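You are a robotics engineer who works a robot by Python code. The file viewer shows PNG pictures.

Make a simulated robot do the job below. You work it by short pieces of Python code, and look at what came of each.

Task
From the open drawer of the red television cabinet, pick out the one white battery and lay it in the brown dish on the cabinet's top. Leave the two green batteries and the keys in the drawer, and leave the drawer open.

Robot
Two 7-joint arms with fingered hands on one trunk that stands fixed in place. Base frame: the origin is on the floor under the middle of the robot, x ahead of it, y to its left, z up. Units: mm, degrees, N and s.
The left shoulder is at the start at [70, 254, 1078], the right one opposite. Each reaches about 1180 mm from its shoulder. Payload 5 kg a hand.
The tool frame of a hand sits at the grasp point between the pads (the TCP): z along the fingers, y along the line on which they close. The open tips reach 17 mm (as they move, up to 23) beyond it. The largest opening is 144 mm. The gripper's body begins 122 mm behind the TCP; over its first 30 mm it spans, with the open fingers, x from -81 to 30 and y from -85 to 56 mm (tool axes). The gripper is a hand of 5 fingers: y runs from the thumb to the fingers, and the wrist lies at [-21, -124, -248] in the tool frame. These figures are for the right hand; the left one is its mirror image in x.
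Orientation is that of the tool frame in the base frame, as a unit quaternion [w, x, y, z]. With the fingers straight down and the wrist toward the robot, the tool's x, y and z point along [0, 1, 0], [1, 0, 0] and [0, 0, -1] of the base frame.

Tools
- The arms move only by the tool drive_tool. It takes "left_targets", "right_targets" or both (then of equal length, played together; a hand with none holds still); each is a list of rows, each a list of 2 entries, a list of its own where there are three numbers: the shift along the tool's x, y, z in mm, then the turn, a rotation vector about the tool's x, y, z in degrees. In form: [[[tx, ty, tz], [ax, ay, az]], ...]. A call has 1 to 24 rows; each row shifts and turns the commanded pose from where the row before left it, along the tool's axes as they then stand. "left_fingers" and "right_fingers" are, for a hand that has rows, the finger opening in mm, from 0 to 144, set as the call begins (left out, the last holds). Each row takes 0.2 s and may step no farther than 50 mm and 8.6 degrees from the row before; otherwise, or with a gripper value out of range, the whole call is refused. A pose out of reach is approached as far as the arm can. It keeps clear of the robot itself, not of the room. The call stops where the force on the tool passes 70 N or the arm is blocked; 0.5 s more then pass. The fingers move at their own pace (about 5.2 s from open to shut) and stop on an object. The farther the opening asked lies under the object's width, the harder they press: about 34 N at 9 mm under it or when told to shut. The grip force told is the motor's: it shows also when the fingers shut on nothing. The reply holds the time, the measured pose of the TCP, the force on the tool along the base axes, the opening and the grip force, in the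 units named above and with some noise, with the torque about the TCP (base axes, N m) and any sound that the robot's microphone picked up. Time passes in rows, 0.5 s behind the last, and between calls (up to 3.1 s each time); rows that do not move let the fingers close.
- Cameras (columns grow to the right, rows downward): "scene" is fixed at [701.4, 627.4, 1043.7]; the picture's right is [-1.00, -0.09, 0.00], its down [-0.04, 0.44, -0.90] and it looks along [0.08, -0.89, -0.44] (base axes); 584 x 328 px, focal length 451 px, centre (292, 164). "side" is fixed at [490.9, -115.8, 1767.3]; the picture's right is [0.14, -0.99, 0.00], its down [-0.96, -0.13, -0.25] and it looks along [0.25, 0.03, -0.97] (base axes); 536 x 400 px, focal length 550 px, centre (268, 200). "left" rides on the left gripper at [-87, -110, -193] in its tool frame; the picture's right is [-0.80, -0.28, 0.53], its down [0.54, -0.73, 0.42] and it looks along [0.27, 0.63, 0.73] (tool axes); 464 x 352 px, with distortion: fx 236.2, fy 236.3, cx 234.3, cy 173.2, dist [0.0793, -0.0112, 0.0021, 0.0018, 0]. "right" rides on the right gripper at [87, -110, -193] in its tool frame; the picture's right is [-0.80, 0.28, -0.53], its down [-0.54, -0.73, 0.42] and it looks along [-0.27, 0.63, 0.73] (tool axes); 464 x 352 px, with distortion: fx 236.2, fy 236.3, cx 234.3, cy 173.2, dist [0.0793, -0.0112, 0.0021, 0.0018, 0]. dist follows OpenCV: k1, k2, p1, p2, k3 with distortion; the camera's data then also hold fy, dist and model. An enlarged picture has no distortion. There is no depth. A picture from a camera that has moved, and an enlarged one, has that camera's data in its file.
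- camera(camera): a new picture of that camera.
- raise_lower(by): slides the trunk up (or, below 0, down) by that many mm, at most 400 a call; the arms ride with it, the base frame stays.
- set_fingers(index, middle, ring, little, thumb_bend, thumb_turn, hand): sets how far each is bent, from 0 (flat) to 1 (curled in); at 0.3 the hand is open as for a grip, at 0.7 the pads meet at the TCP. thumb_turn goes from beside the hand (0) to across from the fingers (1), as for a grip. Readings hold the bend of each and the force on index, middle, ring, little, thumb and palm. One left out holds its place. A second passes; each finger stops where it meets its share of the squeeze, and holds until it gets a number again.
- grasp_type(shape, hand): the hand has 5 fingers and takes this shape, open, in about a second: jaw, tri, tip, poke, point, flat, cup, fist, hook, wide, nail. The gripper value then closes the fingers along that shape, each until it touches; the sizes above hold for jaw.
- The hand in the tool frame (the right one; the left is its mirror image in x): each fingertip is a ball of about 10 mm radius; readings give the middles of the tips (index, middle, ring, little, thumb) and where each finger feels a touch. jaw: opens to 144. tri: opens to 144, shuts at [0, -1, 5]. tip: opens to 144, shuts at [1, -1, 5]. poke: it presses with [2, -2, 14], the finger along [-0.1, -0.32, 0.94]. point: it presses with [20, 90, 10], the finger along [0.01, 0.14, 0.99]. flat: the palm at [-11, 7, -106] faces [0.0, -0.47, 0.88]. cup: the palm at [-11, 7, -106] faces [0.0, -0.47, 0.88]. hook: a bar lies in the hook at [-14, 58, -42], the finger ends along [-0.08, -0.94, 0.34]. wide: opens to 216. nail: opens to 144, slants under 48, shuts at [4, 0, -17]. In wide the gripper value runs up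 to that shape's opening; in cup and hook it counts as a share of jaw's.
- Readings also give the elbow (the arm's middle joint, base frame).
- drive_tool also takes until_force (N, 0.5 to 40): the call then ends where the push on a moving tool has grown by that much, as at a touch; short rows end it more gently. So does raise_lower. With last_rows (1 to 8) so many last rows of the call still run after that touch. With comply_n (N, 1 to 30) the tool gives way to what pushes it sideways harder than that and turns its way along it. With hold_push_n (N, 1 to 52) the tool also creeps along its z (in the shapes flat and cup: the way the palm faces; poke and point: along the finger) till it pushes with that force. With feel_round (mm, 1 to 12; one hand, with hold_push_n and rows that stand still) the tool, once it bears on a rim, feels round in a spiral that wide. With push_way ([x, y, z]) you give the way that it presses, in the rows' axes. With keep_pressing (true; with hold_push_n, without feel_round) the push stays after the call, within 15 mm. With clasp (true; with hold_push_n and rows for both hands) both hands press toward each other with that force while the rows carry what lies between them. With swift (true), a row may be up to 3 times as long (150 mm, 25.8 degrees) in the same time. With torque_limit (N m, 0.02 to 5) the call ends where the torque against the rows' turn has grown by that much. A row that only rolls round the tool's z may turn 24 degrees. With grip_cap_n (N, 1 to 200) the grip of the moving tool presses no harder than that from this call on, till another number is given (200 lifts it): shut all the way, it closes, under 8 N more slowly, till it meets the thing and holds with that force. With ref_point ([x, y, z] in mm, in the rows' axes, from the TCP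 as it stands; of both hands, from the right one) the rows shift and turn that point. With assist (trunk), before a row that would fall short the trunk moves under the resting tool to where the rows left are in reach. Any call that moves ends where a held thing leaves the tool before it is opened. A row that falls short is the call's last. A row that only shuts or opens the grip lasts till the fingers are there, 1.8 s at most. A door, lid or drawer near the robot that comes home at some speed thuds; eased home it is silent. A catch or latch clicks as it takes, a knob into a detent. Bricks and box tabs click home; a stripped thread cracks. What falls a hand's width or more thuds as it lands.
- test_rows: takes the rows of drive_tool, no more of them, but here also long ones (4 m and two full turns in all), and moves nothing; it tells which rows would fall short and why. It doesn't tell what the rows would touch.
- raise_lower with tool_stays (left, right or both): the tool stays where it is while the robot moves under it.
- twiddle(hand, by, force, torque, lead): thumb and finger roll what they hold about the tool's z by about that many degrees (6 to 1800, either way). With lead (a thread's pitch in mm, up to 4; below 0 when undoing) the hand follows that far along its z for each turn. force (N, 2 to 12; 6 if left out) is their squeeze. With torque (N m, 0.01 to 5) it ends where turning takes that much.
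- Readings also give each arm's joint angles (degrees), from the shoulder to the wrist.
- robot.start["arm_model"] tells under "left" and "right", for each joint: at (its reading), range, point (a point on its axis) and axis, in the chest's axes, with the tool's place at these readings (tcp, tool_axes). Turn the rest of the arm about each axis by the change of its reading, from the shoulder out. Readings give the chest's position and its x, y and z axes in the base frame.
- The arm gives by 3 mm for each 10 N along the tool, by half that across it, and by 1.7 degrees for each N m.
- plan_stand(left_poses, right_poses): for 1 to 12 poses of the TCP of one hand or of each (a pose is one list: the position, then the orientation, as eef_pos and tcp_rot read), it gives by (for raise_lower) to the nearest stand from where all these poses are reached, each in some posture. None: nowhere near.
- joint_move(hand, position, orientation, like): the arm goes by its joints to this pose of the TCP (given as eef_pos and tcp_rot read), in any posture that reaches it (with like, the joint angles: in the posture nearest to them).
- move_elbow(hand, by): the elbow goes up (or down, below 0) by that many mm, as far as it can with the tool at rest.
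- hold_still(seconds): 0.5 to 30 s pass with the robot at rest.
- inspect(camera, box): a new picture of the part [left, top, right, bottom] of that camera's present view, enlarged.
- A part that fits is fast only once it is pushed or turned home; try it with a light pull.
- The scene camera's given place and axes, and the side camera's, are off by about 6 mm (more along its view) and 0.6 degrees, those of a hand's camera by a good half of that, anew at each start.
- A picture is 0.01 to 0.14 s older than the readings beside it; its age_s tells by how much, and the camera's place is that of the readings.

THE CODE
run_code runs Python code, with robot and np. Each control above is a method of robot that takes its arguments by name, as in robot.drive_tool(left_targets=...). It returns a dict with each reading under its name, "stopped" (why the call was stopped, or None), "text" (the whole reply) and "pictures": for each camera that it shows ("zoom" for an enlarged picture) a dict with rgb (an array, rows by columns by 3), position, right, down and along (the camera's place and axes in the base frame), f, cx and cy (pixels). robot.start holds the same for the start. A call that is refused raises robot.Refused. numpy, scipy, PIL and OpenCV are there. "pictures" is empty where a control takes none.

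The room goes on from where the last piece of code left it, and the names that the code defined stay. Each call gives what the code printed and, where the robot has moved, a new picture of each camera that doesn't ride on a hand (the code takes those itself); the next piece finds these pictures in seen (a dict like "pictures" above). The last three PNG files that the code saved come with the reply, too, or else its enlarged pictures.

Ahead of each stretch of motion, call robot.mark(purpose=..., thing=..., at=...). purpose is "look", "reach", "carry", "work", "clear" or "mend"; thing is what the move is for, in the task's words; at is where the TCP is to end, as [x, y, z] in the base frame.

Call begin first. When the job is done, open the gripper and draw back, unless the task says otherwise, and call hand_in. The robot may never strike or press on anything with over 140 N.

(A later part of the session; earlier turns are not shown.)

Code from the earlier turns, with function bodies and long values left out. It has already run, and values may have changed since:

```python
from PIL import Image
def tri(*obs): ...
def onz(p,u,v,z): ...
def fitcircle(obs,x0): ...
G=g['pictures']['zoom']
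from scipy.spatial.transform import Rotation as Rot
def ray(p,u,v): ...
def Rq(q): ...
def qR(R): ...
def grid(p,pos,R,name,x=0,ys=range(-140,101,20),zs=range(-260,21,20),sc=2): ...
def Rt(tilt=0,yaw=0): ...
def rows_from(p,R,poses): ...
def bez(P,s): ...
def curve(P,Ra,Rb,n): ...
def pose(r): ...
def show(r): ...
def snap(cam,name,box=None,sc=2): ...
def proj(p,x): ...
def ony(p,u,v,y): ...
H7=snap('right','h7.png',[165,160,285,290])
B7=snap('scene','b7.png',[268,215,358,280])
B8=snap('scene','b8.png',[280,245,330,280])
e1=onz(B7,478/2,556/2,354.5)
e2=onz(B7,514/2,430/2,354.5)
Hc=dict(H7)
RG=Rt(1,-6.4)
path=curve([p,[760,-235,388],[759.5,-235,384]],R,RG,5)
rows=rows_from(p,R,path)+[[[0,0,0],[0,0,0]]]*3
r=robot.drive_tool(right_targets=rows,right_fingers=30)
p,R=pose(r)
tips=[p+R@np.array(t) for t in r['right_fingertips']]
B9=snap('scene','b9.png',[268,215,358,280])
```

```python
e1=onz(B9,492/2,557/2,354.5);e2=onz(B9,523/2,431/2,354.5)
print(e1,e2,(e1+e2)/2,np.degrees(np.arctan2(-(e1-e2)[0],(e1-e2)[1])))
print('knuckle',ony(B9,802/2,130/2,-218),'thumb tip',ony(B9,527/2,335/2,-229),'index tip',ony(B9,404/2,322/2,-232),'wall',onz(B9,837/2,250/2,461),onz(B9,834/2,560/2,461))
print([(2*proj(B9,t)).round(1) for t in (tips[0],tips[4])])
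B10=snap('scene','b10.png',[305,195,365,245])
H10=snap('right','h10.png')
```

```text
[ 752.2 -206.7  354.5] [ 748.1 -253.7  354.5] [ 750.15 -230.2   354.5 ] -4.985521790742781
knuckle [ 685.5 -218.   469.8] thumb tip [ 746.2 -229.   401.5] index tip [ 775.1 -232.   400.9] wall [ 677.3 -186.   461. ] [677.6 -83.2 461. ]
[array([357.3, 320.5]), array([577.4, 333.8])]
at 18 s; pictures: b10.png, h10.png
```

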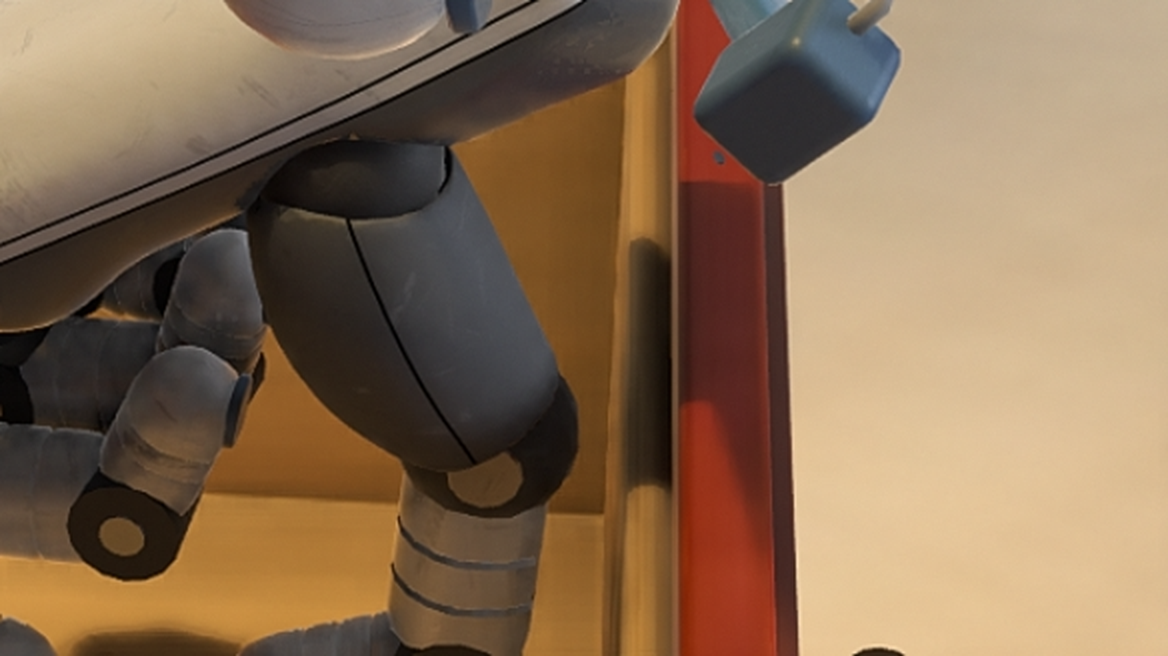

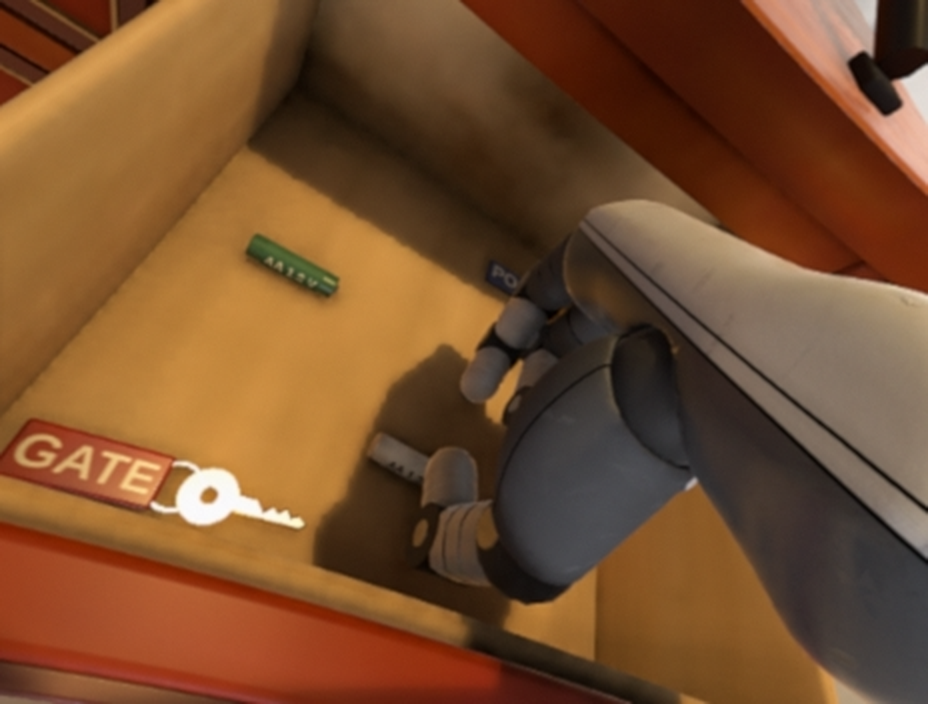

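```python
robot.mark(purpose='mend',thing='white battery',at=[756,-234.3,343])
RG=Rt(0.3,-5.5)
path=[]
rv=Rot.from_matrix(R.T@RG).as_rotvec()
for e,z in zip([.15,.4,.65,.85,1,1,1,1],[381.5,377,372,367,362,357,352.5,349]):
    q=p+(np.array([756,-234.3,0])-p)*e;q[2]=z
    path.append((q,R@Rot.from_rotvec(rv*e).as_matrix()))
for z in np.arange(347.5,335,-1.5): path.append(([756,-234.3,z],RG))
r=robot.drive_tool(right_targets=rows_from(p,R,path),until_force=2.5);show(r)
p,R=pose(r)
tips=[p+R@np.array(t) for t in r['right_fingertips']]
print(np.round(tips,1))
H11=snap('right','h11.png',[165,160,285,290])
B11=snap('scene','b11.png',[268,220,358,285])
```

```text
stopped stopped in row 16 (right hand): the force on the tool changed by as much as was asked; the commanded pose now lies on the row's line, as far along as the tool got t 21.1
  right_eef_pos [754.1, -234.5, 341.9]
  right_tcp_rot [-0.003, 0.74, 0.672, 0.0]
  right_contact_force [-0.3, -0.4, 1.6]
  right_wrist_torque [-0.02, -0.05, -0.01]
  right_opening 29.6
  right_gripper_force 0.0
  right_shape nail
  right_bend [0.71, 0.93, 0.95, 0.96, 0.48, 1.0]
  right_finger forces [1.8, 0.0, 0.0, 0.1, 0.0, 0.0]
  right_fingertips [[3.6, 24.2, -15.4], [-12.4, -6.4, -66.3], [-34.5, -9.5, -79.2], [-51.0, -11.7, -88.3], [3.1, -26.1, -16.6]]
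  right_touch [[8.1, 20.2, -4.7], None, None, None, None]
  right_joint angles [18.1, 22.4, -33.4, 79.5, 5.8, -53.5, 39.7]
  right_elbow [234.9, -415.7, 666.4]
[[ 778.6 -233.3  357.2]
 [ 746.8 -246.5  408.2]
 [ 741.6 -268.3  421. ]
 [ 737.9 -284.5  430. ]
 [ 728.5 -229.   358.6]]
at 21 s; pictures: scene, side, h11.png, b11.png
```

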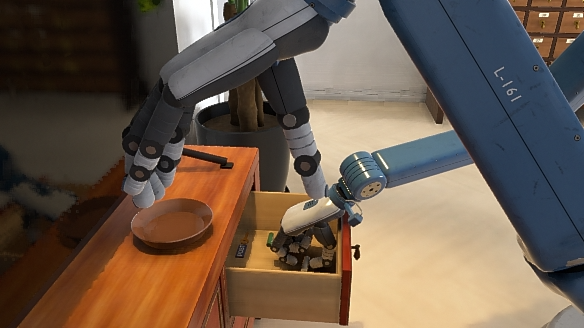

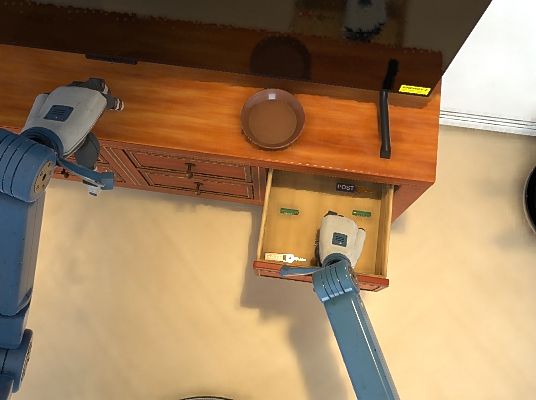

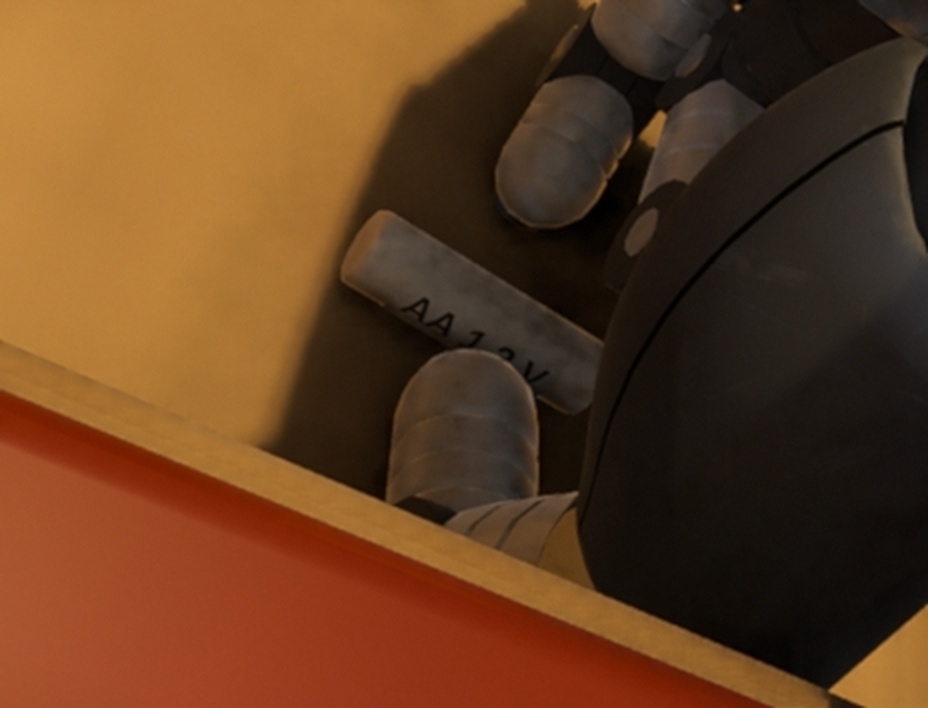

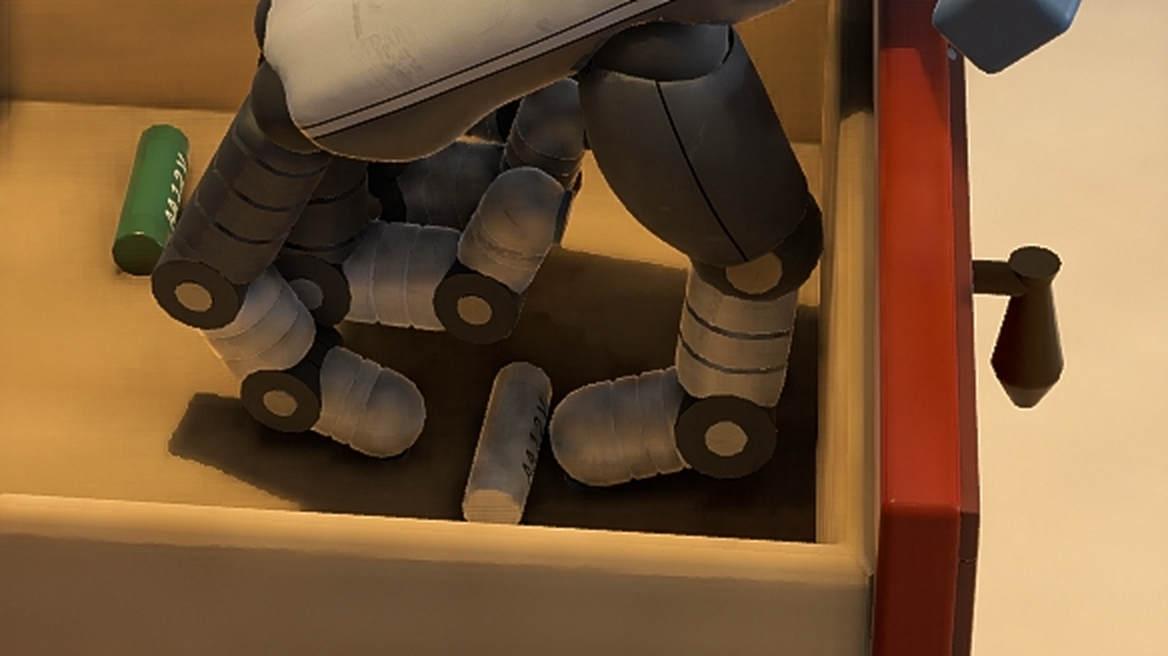

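```python
Z=[[0,0,0],[0,0,0]]
r=robot.drive_tool(right_targets=[Z]*5,right_fingers=0,grip_cap_n=5,hold_push_n=3);show(r)
p,R=pose(r)
tips=[p+R@np.array(t) for t in r['right_fingertips']]
print(np.round(tips,1))
H12=snap('right','h12.png',[165,160,285,290])
B12=snap('scene','b12.png',[280,245,330,280])
```

```text
stopped None t 23.9
  right_eef_pos [754.6, -233.4, 340.7]
  right_tcp_rot [-0.003, 0.74, 0.672, 0.0]
  right_contact_force [-0.5, -0.1, 2.3]
  right_mean force [-0.72, -0.39, 2.64]
  right_wrist_torque [0.03, -0.02, 0.04]
  right_opening 8.2
  right_gripper_force 5.0
  right_shape nail
  right_bend [0.74, 1.0, 1.0, 1.0, 0.52, 1.0]
  right_finger forces [6.6, 0.0, 0.0, 0.1, 5.2, 0.0]
  right_fingertips [[5.6, 12.0, -15.8], [-12.2, -5.1, -80.9], [-35.1, -7.4, -91.1], [-52.3, -9.0, -97.6], [3.4, -17.2, -18.3]]
  right_touch [[5.9, 5.0, -12.6], None, None, None, [4.5, -8.1, -14.7]]
  right_joint angles [18.1, 22.4, -33.3, 79.4, 5.9, -53.4, 39.7]
  right_elbow [234.9, -415.7, 666.4]
[[ 767.1 -229.   356.5]
 [ 748.7 -245.4  421.6]
 [ 744.2 -268.   431.7]
 [ 741.  -285.   438.1]
 [ 737.9 -228.4  359.1]]
at 24 s; pictures: scene, side, h12.png, b12.png
```

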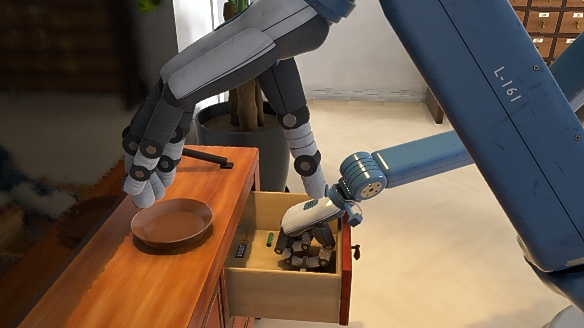

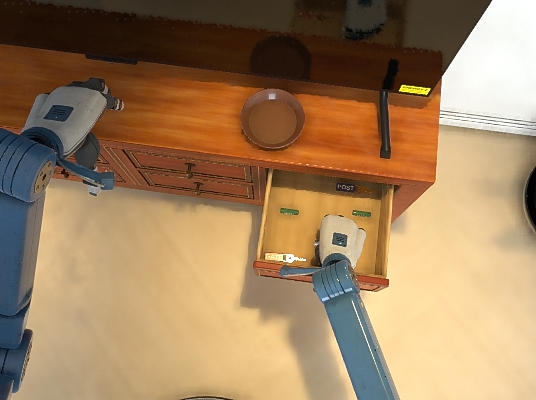

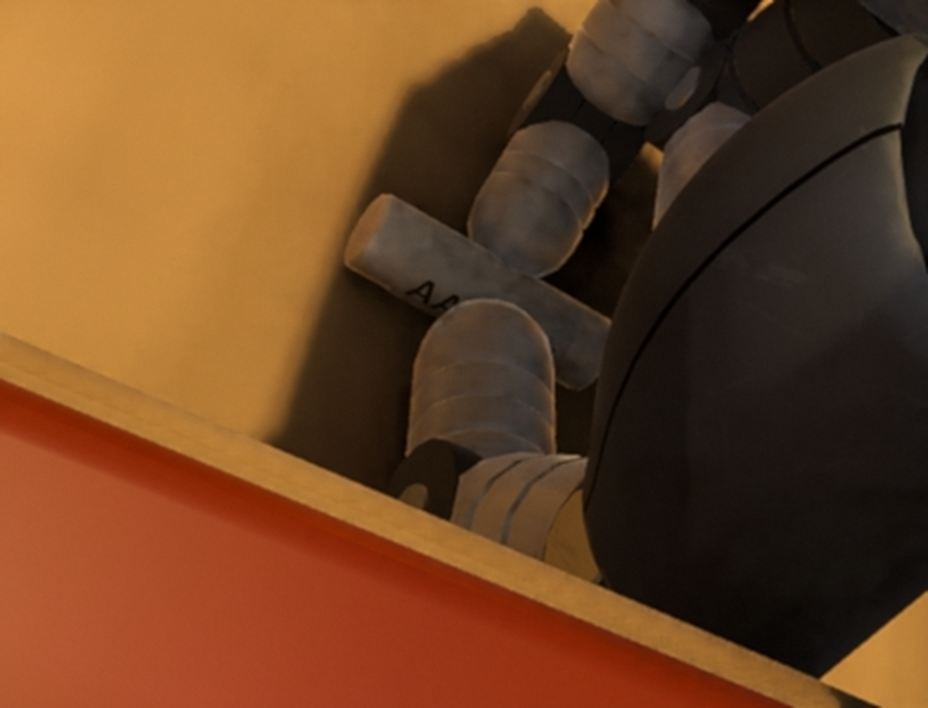

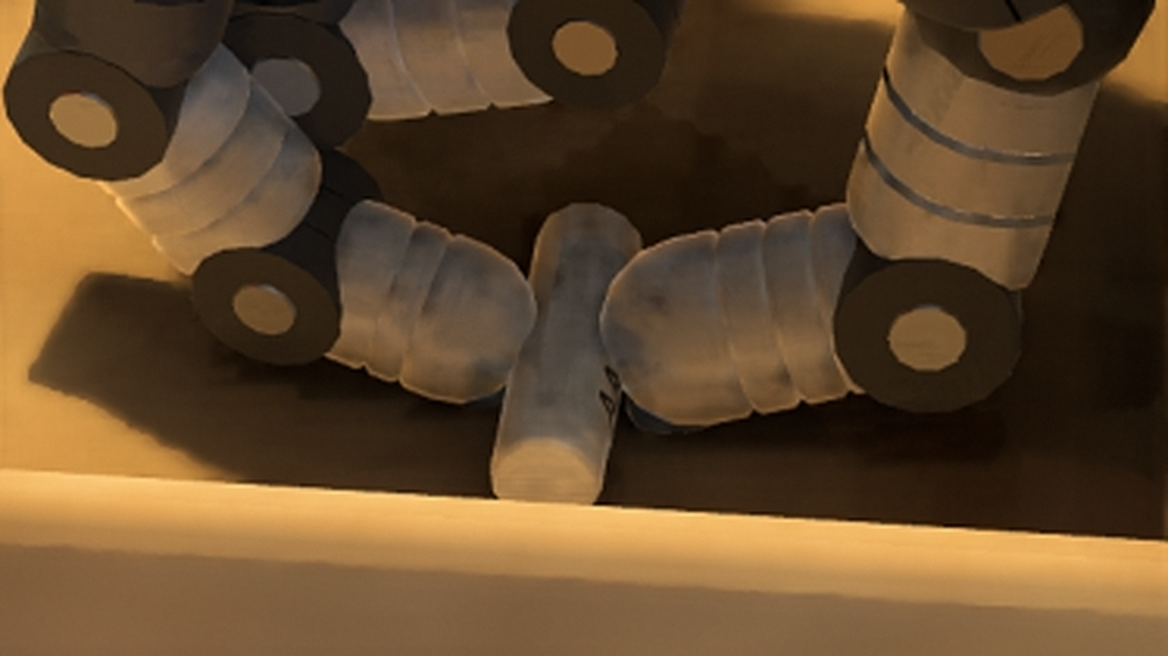

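```python
robot.mark(purpose='carry',thing='white battery',at=[980,-62,550])
path=[(p+[dx,0,dz],R) for dx,dz in ((0,4),(0.3,12),(1,20),(2,28),(3,36))]
r=robot.drive_tool(right_targets=rows_from(p,R,path));show(r)
p,R=pose(r)
H13=snap('right','h13.png',[165,160,285,290])
B13=snap('scene','b13.png',[278,233,328,268])
```

```text
stopped None t 25.3
  right_eef_pos [757.6, -232.9, 377.1]
  right_tcp_rot [-0.002, 0.74, 0.672, -0.001]
  right_contact_force [-0.6, 0.1, -0.6]
  right_wrist_torque [-0.01, -0.02, 0.02]
  right_opening 7.9
  right_gripper_force 4.7
  right_shape nail
  right_bend [0.74, 1.0, 1.0, 1.0, 0.52, 1.0]
  right_finger forces [4.1, 0.0, 0.0, 0.0, 3.8, 0.0]
  right_fingertips [[4.9, 12.9, -15.0], [-12.2, -5.1, -80.9], [-35.1, -7.4, -91.1], [-52.3, -9.0, -97.6], [3.4, -17.2, -18.3]]
  right_touch [[4.3, 5.2, -15.3], None, None, None, [3.7, -8.0, -14.7]]
  right_joint angles [18.4, 23.4, -32.6, 83.8, 7.0, -57.6, 39.1]
  right_elbow [233.5, -420.2, 675.6]
at 25 s; pictures: scene, side, h13.png, b13.png
```

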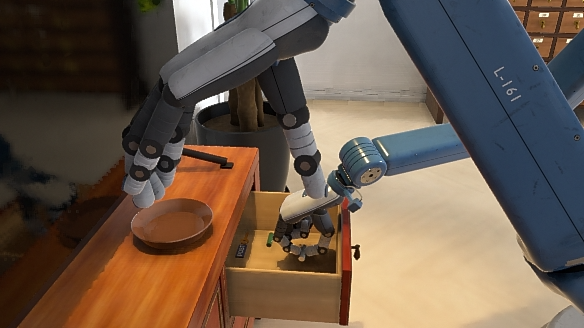

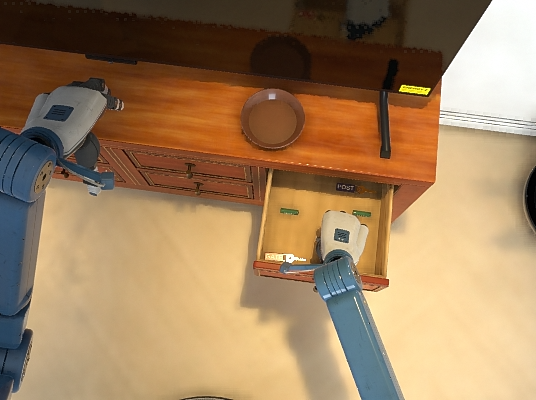

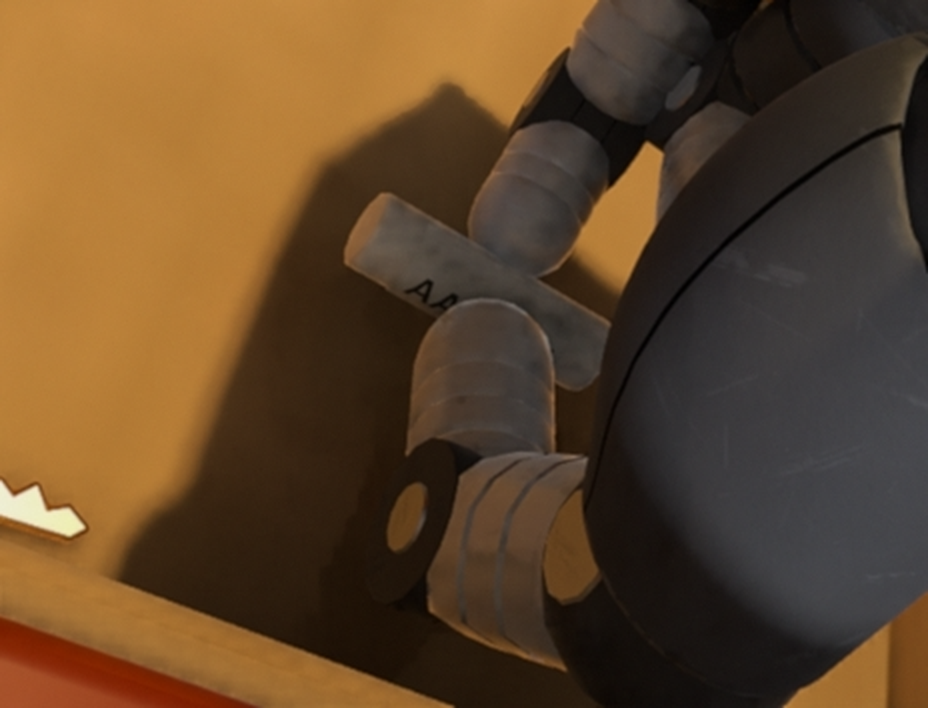

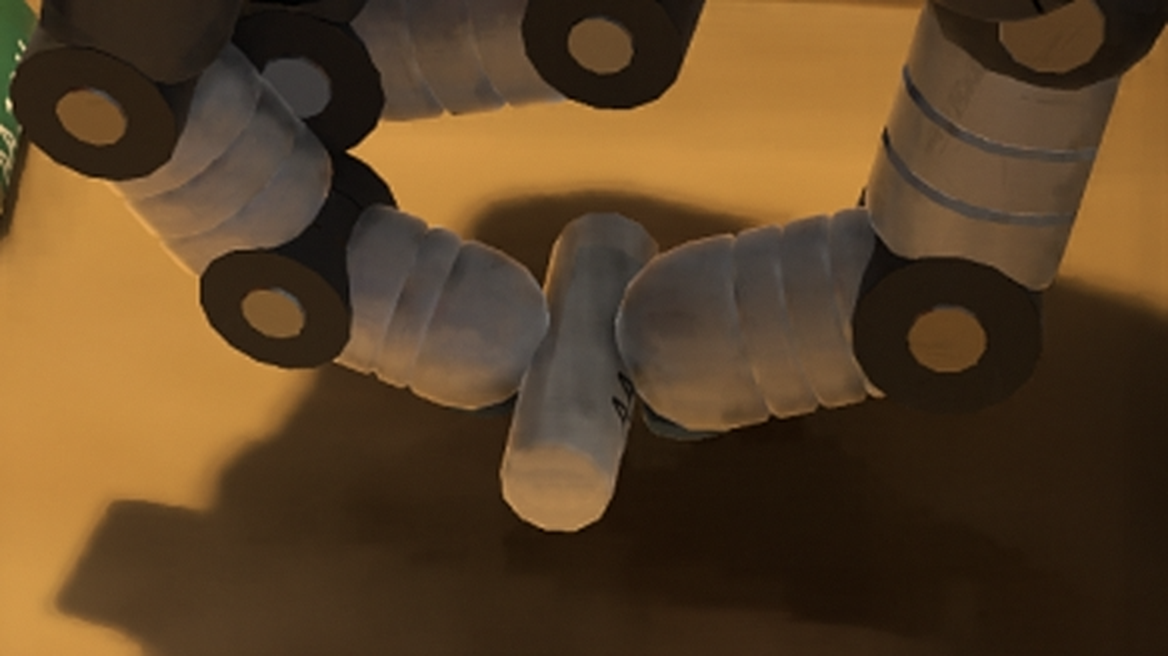

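```python
for z in (550,553):
    print(z,'edge',onz(G,200,290,z),onz(G,400,322,z),'mirror',onz(G,20,43,z),onz(G,250,70,z),onz(G,425,91,z))
print('dish near rim',onz(G,128,264,579),'mirror',onz(G,146,58,579))
print('foot',onz(G,331,282,552),'mirror',onz(G,345,105,556))
print('hand profile',[ (ony(B13,u/2,v/2,y)-p).round(0) for u,v,y in [(12,105,-228),(90,117,-226),(272,312,-223),(948,340,-211),(1042,335,-213)]])
T1=snap('scene','t1.png',[0,100,270,328])
T2=snap('side','t2.png',[215,20,345,165])
T3=snap('left','t3.png',[300,0,464,150])
for n in ('t1.png','t2.png','t3.png'):
    im=np.array(Image.open(n)).astype(float)/255;Image.fromarray((im**0.55*255).astype('uint8')).save(n)
```

```text
550 edge [ 907.3 -161.9  550. ] [ 899.3 -423.1  550. ] mirror [1233.5  129.5  550. ] [1235.3 -193.2  550. ] [1236.  -435.4  550. ]
553 edge [ 906.3 -161.7  553. ] [ 898.3 -422.3  553. ] mirror [1231.7  128.9  553. ] [1233.5 -193.   553. ] [1234.2 -434.6  553. ]
dish near rim [919.6 -65.2 579. ] mirror [1216.5  -49.6  579. ]
foot [ 940.8 -329.8  552. ] mirror [1196.2 -326.9  556. ]
hand profile [array([70.,  5., 47.]), array([60.,  7., 47.]), array([37., 10., 21.]), array([-47.,  22.,  32.]), array([-58.,  20.,  32.])]
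at 25 s; pictures: t1.png, t2.png, t3.png
```

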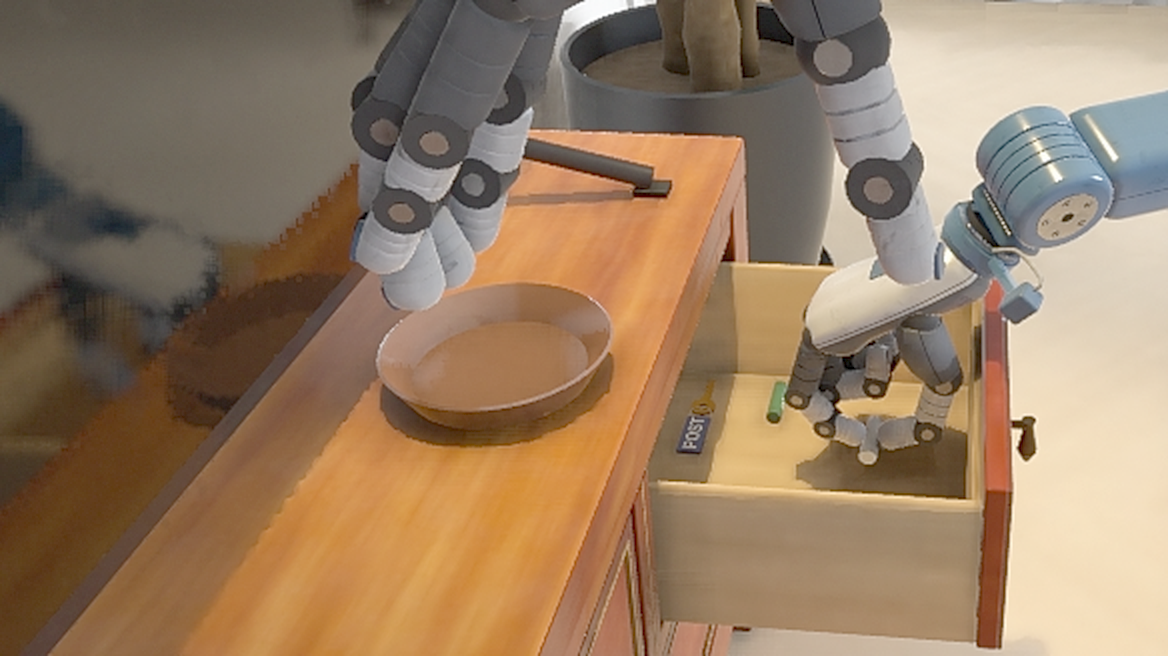

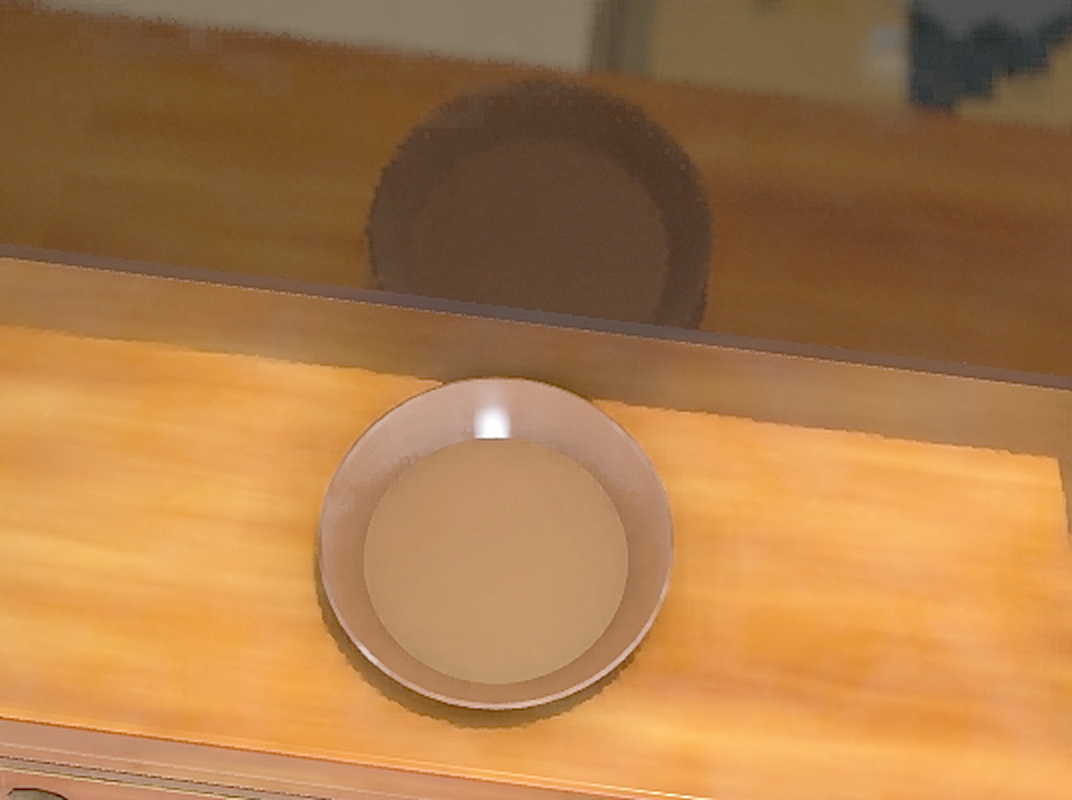

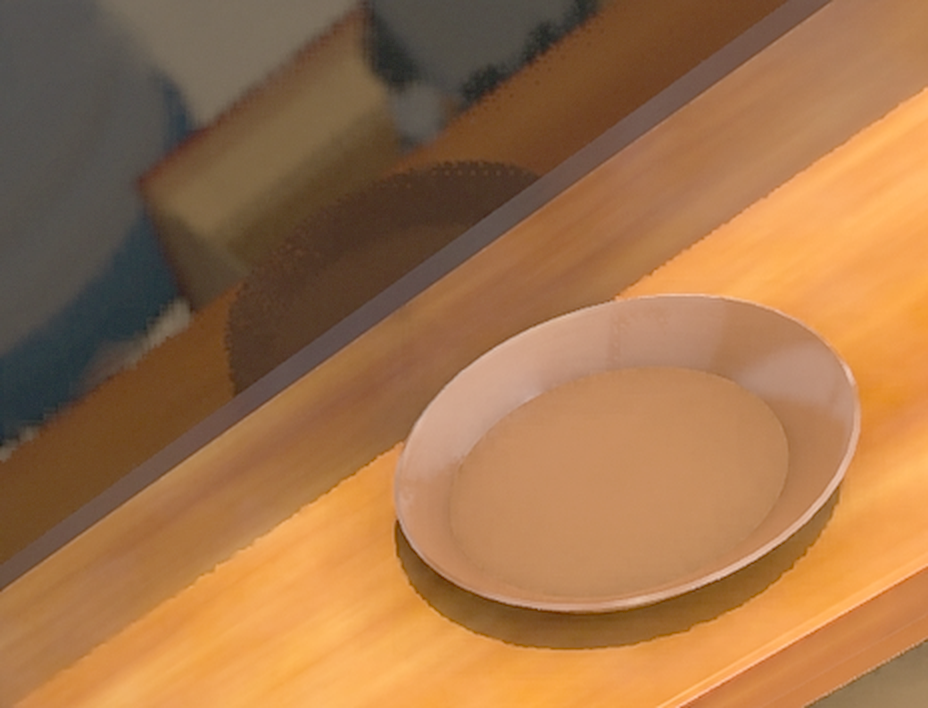

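```python
print('TV edge',[ (z,onz(T1,60/2,648/2,z),onz(T1,360/2,283/2,z),onz(T2,250,160,z)) for z in (620,630)])
RD=Rt(-3,0)
path=curve([p,[762,-232,640],[820,-180,680],[975,-62,670],[986,-62,578]],R,RD,22)
for q,_ in path: print(q.round(0),end=' ')
rows=rows_from(p,R,path)
t=robot.test_rows(right_targets=rows)['text'];print(t)
clear=min(max(895-(q[0]+72),q[2]+5-552) for q,_ in path);print('edge clearance',clear)
if t.startswith('every row') and clear>18:
    robot.mark(purpose='carry',thing='white battery',at=[989,-62,549])
    r=robot.drive_tool(right_targets=rows);show(r)
    p,R=pose(r)
    H14=snap('right','h14.png',[140,120,340,300])
    B14=snap('scene','b14.png',[105,160,245,265])
    L14=snap('left','l14.png',[300,0,464,150])
```

```text
TV edge [(620, array([1072.5,  250.8,  620. ]), array([1074.5,  -56.2,  620. ]), array([1073.1,  -48.4,  620. ])), (630, array([1063.7,  259.7,  630. ]), array([1065.7,  -40.1,  630. ]), array([1068.,  -49.,  630.]))]
[ 758. -233.  380.] [ 758. -233.  389.] [ 758. -233.  403.] [ 759. -232.  422.] [ 760. -231.  444.] [ 763. -229.  470.] [ 767. -226.  499.] [ 772. -222.  529.] [ 781. -215.  560.] [ 795. -204.  590.] [ 813. -189.  615.] [ 835. -171.  634.] [ 861. -152.  646.] [ 887. -132.  650.] [ 912. -113.  648.] [934. -96. 641.] [954. -82. 630.] [969. -72. 617.] [979. -66. 602.] [984. -63. 590.] [986. -62. 581.] [986. -62. 578.] every row is in reach
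right fingertips at the last pose, as now bent (base frame): [[998.0, -58.0, 592.0], [977.0, -74.0, 656.0], [974.0, -97.0, 666.0], [971.0, -114.0, 673.0], [967.0, -60.0, 592.0]]
edge clearance 31.0
stopped None t 30.1
  right_eef_pos [986.3, -61.8, 574.4]
  right_tcp_rot [0.02, 0.705, 0.709, 0.015]
  right_contact_force [0.9, -0.2, 0.1]
  right_wrist_torque [0.02, 0.01, -0.01]
  right_opening 7.9
  right_gripper_force 4.7
  right_shape nail
  right_bend [0.74, 1.0, 1.0, 1.0, 0.52, 1.0]
  right_finger forces [4.1, 0.0, 0.1, 0.0, 3.8, 0.1]
  right_fingertips [[4.9, 12.9, -15.0], [-12.2, -5.1, -80.9], [-35.1, -7.4, -91.1], [-52.3, -9.0, -97.6], [3.4, -17.2, -18.3]]
  right_touch [[4.4, 5.2, -14.5], None, None, None, [4.2, -8.2, -15.7]]
  right_joint angles [50.5, 3.6, -36.5, 54.4, 10.2, -61.0, 30.2]
  right_elbow [448.1, -262.8, 804.5]
at 30 s; pictures: scene, side, h14.png, b14.png, l14.png
```

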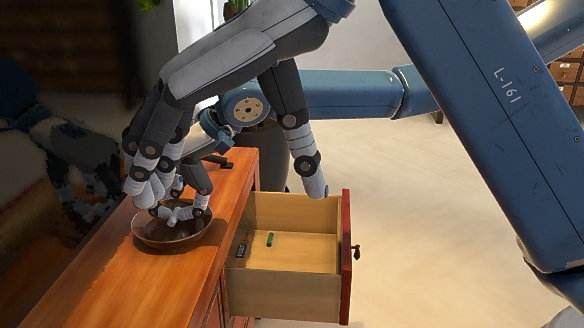

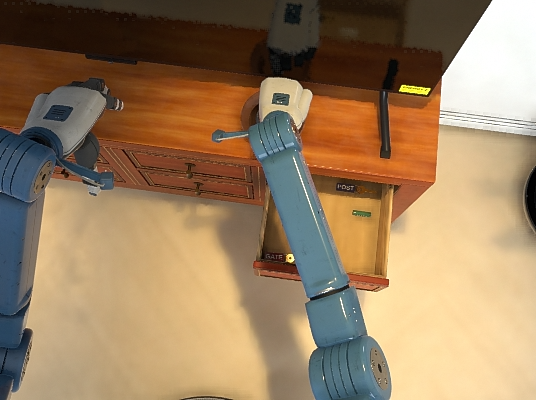

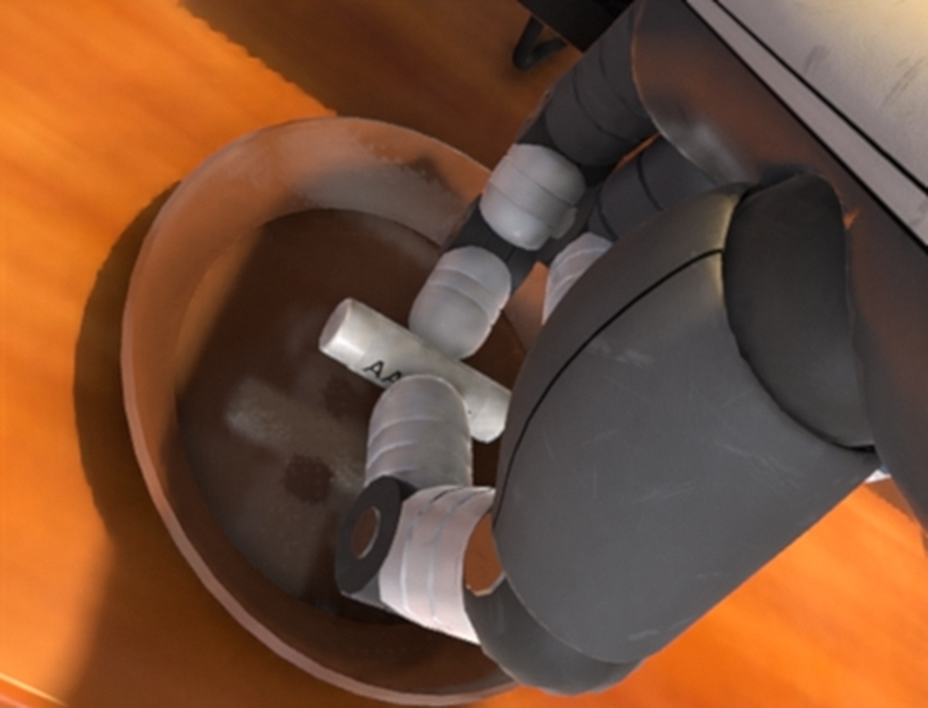

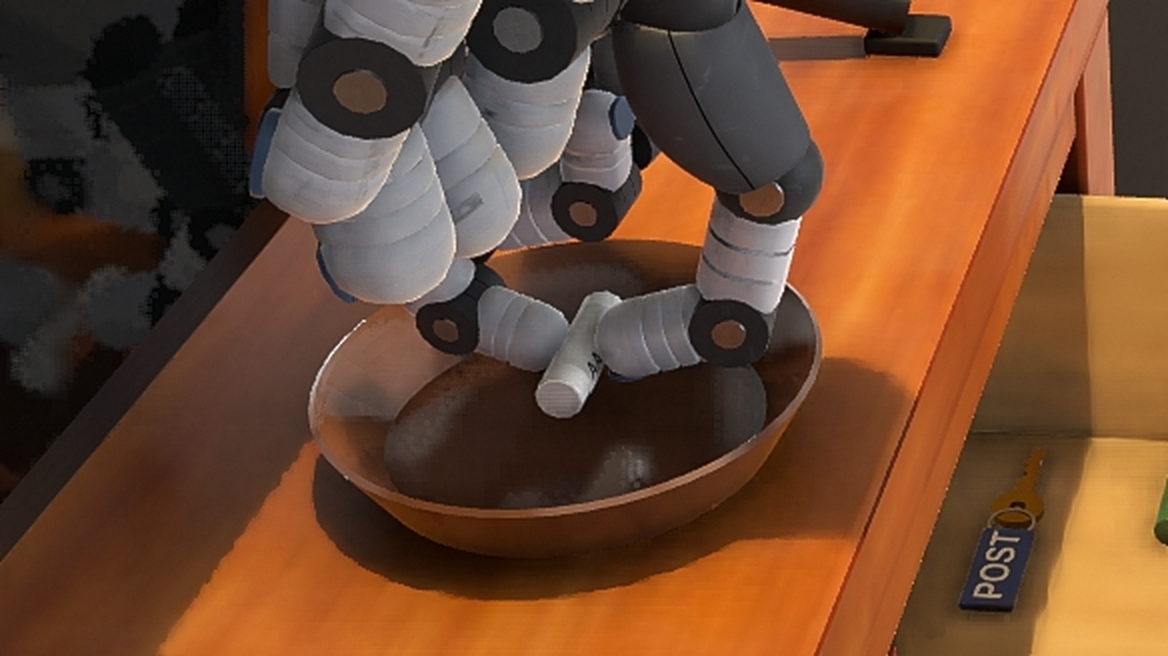

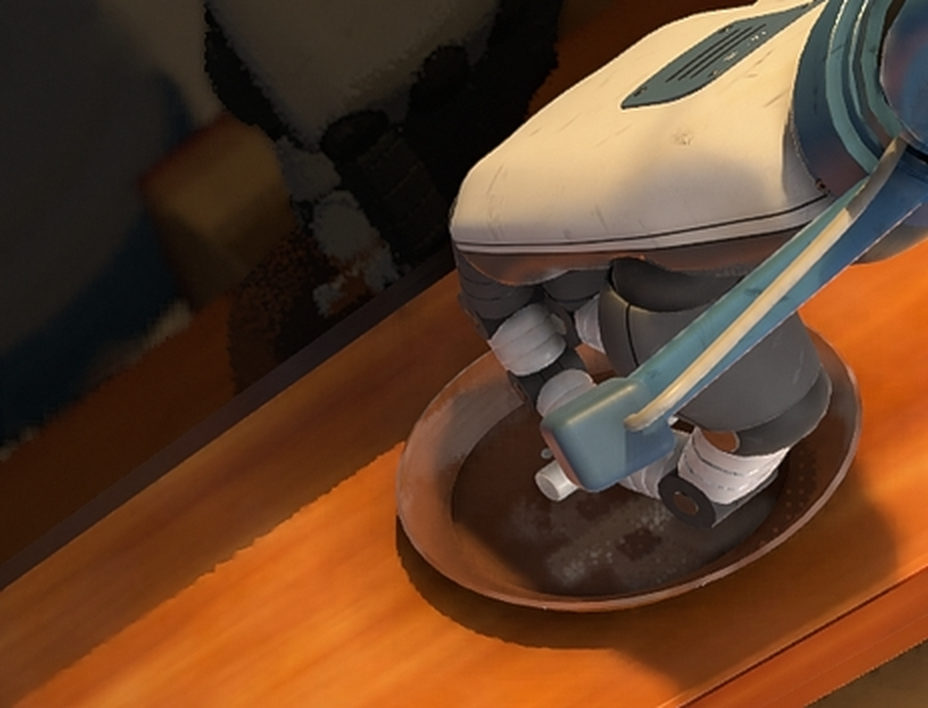

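```python
tips=[p+R@np.array(t) for t in r['right_fingertips']]
Hc=dict(H14);Hc['position']=H14['position']+R@np.array([-5,-1,-1.5])
print([(2*proj(Hc,t)).round(1) for t in (tips[0],tips[4])],[(2*proj(B14,t)).round(1) for t in (tips[0],tips[4])])
h=lambda L:[(u/2,v/2) for u,v in L]
print(fitcircle([(Hc,h([(121,360),(140,250),(180,181),(250,131),(330,117),(420,134),(480,163),(150,495),(220,603),(330,680),(440,703)])),(B14,h([(309,415),(335,350),(822,345),(650,240),(540,517),(700,482),(790,415),(400,503)]))],[991,-58,580,75]))
print('IP outer',ony(B14,772/2,325/2,-52),'IP cap',ony(B14,727/2,334/2,-44))
```

```text
[array([442.1, 333.1]), array([416.9, 441.2])] [array([536.4, 338.1]), array([636.6, 335.1])]
(array([992.9, -60.1, 577.5,  74.7]), array([-0.9, -0.6,  0.3,  0.8,  0.6,  1. ,  2. , -1.1, -1.4, -2.1, -2. ,
       -2. , -2.4,  2. ,  1.3,  0.6,  3.4,  1.5, -0.8]))
IP outer [924.6 -52.  602. ] IP cap [935.6 -44.  603.3]
at 30 s; pictures: none, as the robot has not moved
```

```python
robot.mark(purpose='carry',thing='white battery',at=[990.5,-63,549])
path=[]
for e,z in zip([.15,.45,.75,1],[571.5,566.5,561.5,557.5]):
    q=p+(np.array([990.5,-63,0])-p)*e;q[2]=z;path.append((q,R))
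for z in np.arange(555.5,539,-1.5): path.append(([990.5,-63,z],R))
r=robot.drive_tool(right_targets=rows_from(p,R,path),until_force=2);show(r)
p,R=pose(r)
H15=snap('right','h15.png',[140,120,340,300])
B15=snap('scene','b15.png',[115,180,235,265])
```

```text
stopped stopped in row 10 (right hand): the force on the tool changed by as much as was asked; the commanded pose now lies on the row's line, as far along as the tool got t 32.7
  right_eef_pos [990.1, -63.5, 552.6]
  right_tcp_rot [0.021, 0.705, 0.708, 0.016]
  right_contact_force [-1.0, -0.3, 1.2]
  right_wrist_torque [0.01, 0.02, -0.03]
  right_opening 7.4
  right_gripper_force 5.2
  right_shape nail
  right_bend [0.74, 1.0, 1.0, 1.0, 0.52, 1.0]
  right_finger forces [3.7, 0.1, 0.1, 0.1, 4.2, 0.1]
  right_fingertips [[4.9, 12.9, -15.0], [-12.2, -5.1, -80.9], [-35.1, -7.4, -91.1], [-52.3, -9.0, -97.6], [4.7, -16.4, -16.7]]
  right_touch [[3.9, 4.1, -15.1], None, None, None, [3.6, -8.0, -14.1]]
  right_joint angles [50.5, 2.8, -36.4, 50.9, 9.8, -57.9, 30.1]
  right_elbow [447.0, -256.2, 802.5]
at 33 s; pictures: scene, side, h15.png, b15.png
```

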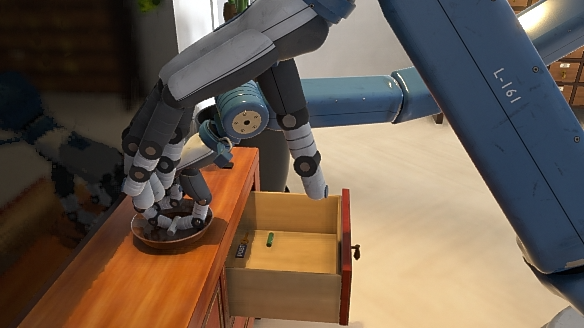

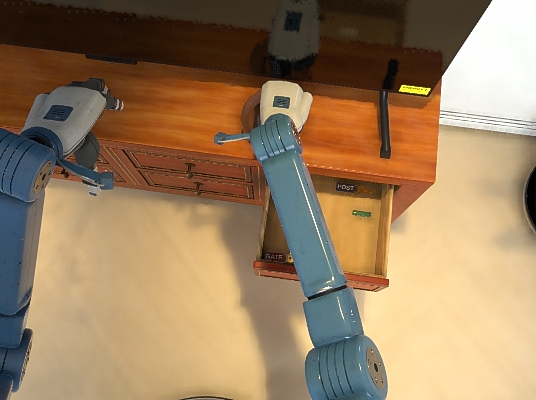

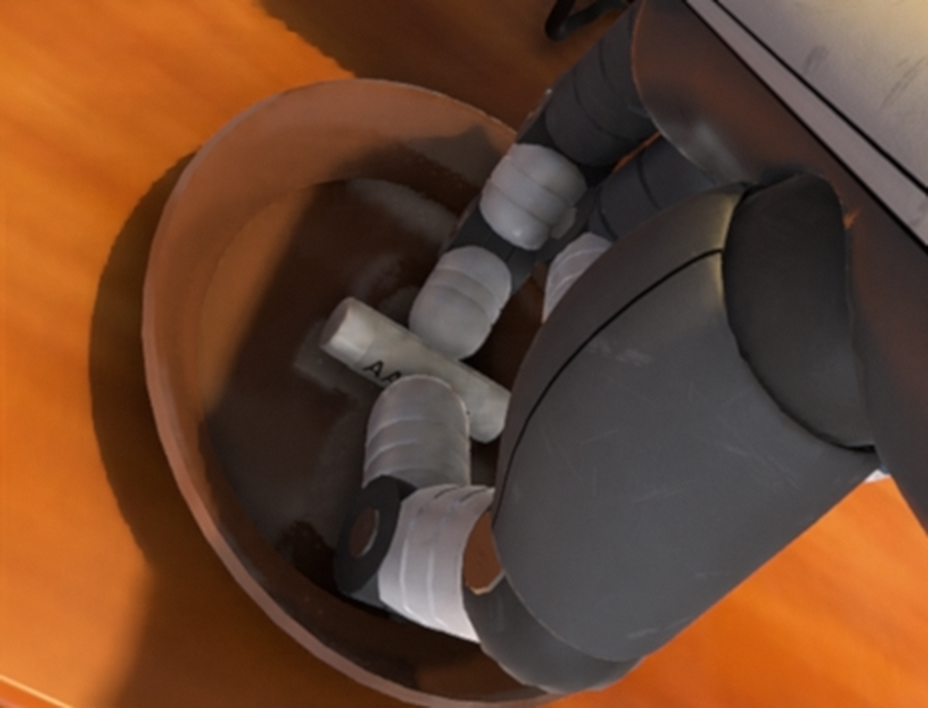

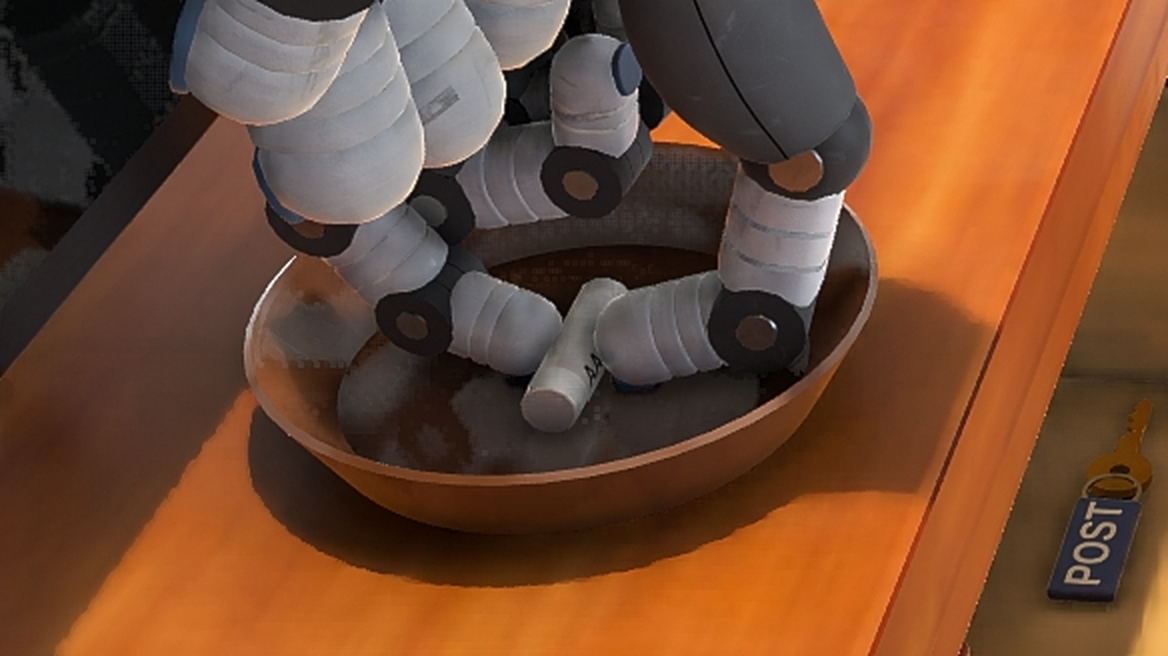

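```python
robot.mark(purpose='clear',thing='white battery',at=[800,-200,735])
r=robot.drive_tool(right_targets=[[[0,0,-0.6],[0,0,0]],Z,Z],right_fingers=22);show(r)
p,R=pose(r)
B16=snap('scene','b16.png',[115,180,235,265])
if r['right_opening']>18 and max(r['right_finger forces'])<1.5:
    path=[(p+[0,0,3],R),(p+[-0.5,0,9],R),(p+[-2,0,16],R),(p+[-7,-1,26],R)]
    q=path[-1][0]
    P=[q,q+[-20,-3,45],[900,-110,690],[800,-200,735]]
    rv=Rot.from_matrix(R.T@Rt(0)).as_rotvec()
    for s in [.1,.22,.35,.48,.61,.73,.83,.91,.97,1]:
        path.append((bez(P,s),R@Rot.from_rotvec(rv*s).as_matrix()))
    print([x.round(0).tolist() for x,_ in path])
    r=robot.drive_tool(right_targets=rows_from(p,R,path));show(r)
    p,R=pose(r)
    B17=snap('scene','b17.png',[115,170,375,328])
    A17=snap('side','a17.png',[225,75,325,160])
```

```text
stopped None t 34.6
  right_eef_pos [990.1, -63.5, 552.7]
  right_tcp_rot [0.02, 0.705, 0.708, 0.016]
  right_contact_force [-0.6, -0.7, 0.8]
  right_mean force [1.03, -0.07, 1.1]
  right_wrist_torque [0.01, 0.04, 0.0]
  right_opening 25.0
  right_gripper_force 0.1
  right_shape nail
  right_bend [0.72, 0.93, 0.95, 0.96, 0.48, 1.0]
  right_finger forces [0.0, 0.0, 0.1, 0.0, 1.5, 0.0]
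  right_fingertips [[4.2, 22.3, -15.7], [-13.1, -5.1, -66.5], [-34.6, -9.9, -79.5], [-52.3, -11.3, -88.0], [2.3, -24.7, -17.6]]
  right_touch [None, None, None, None, [3.2, -25.2, -7.4]]
  right_joint angles [50.6, 2.8, -36.4, 50.8, 9.8, -57.9, 30.1]
  right_elbow [448.5, -257.4, 803.4]
at 35 s; pictures: scene, side, b16.png
```

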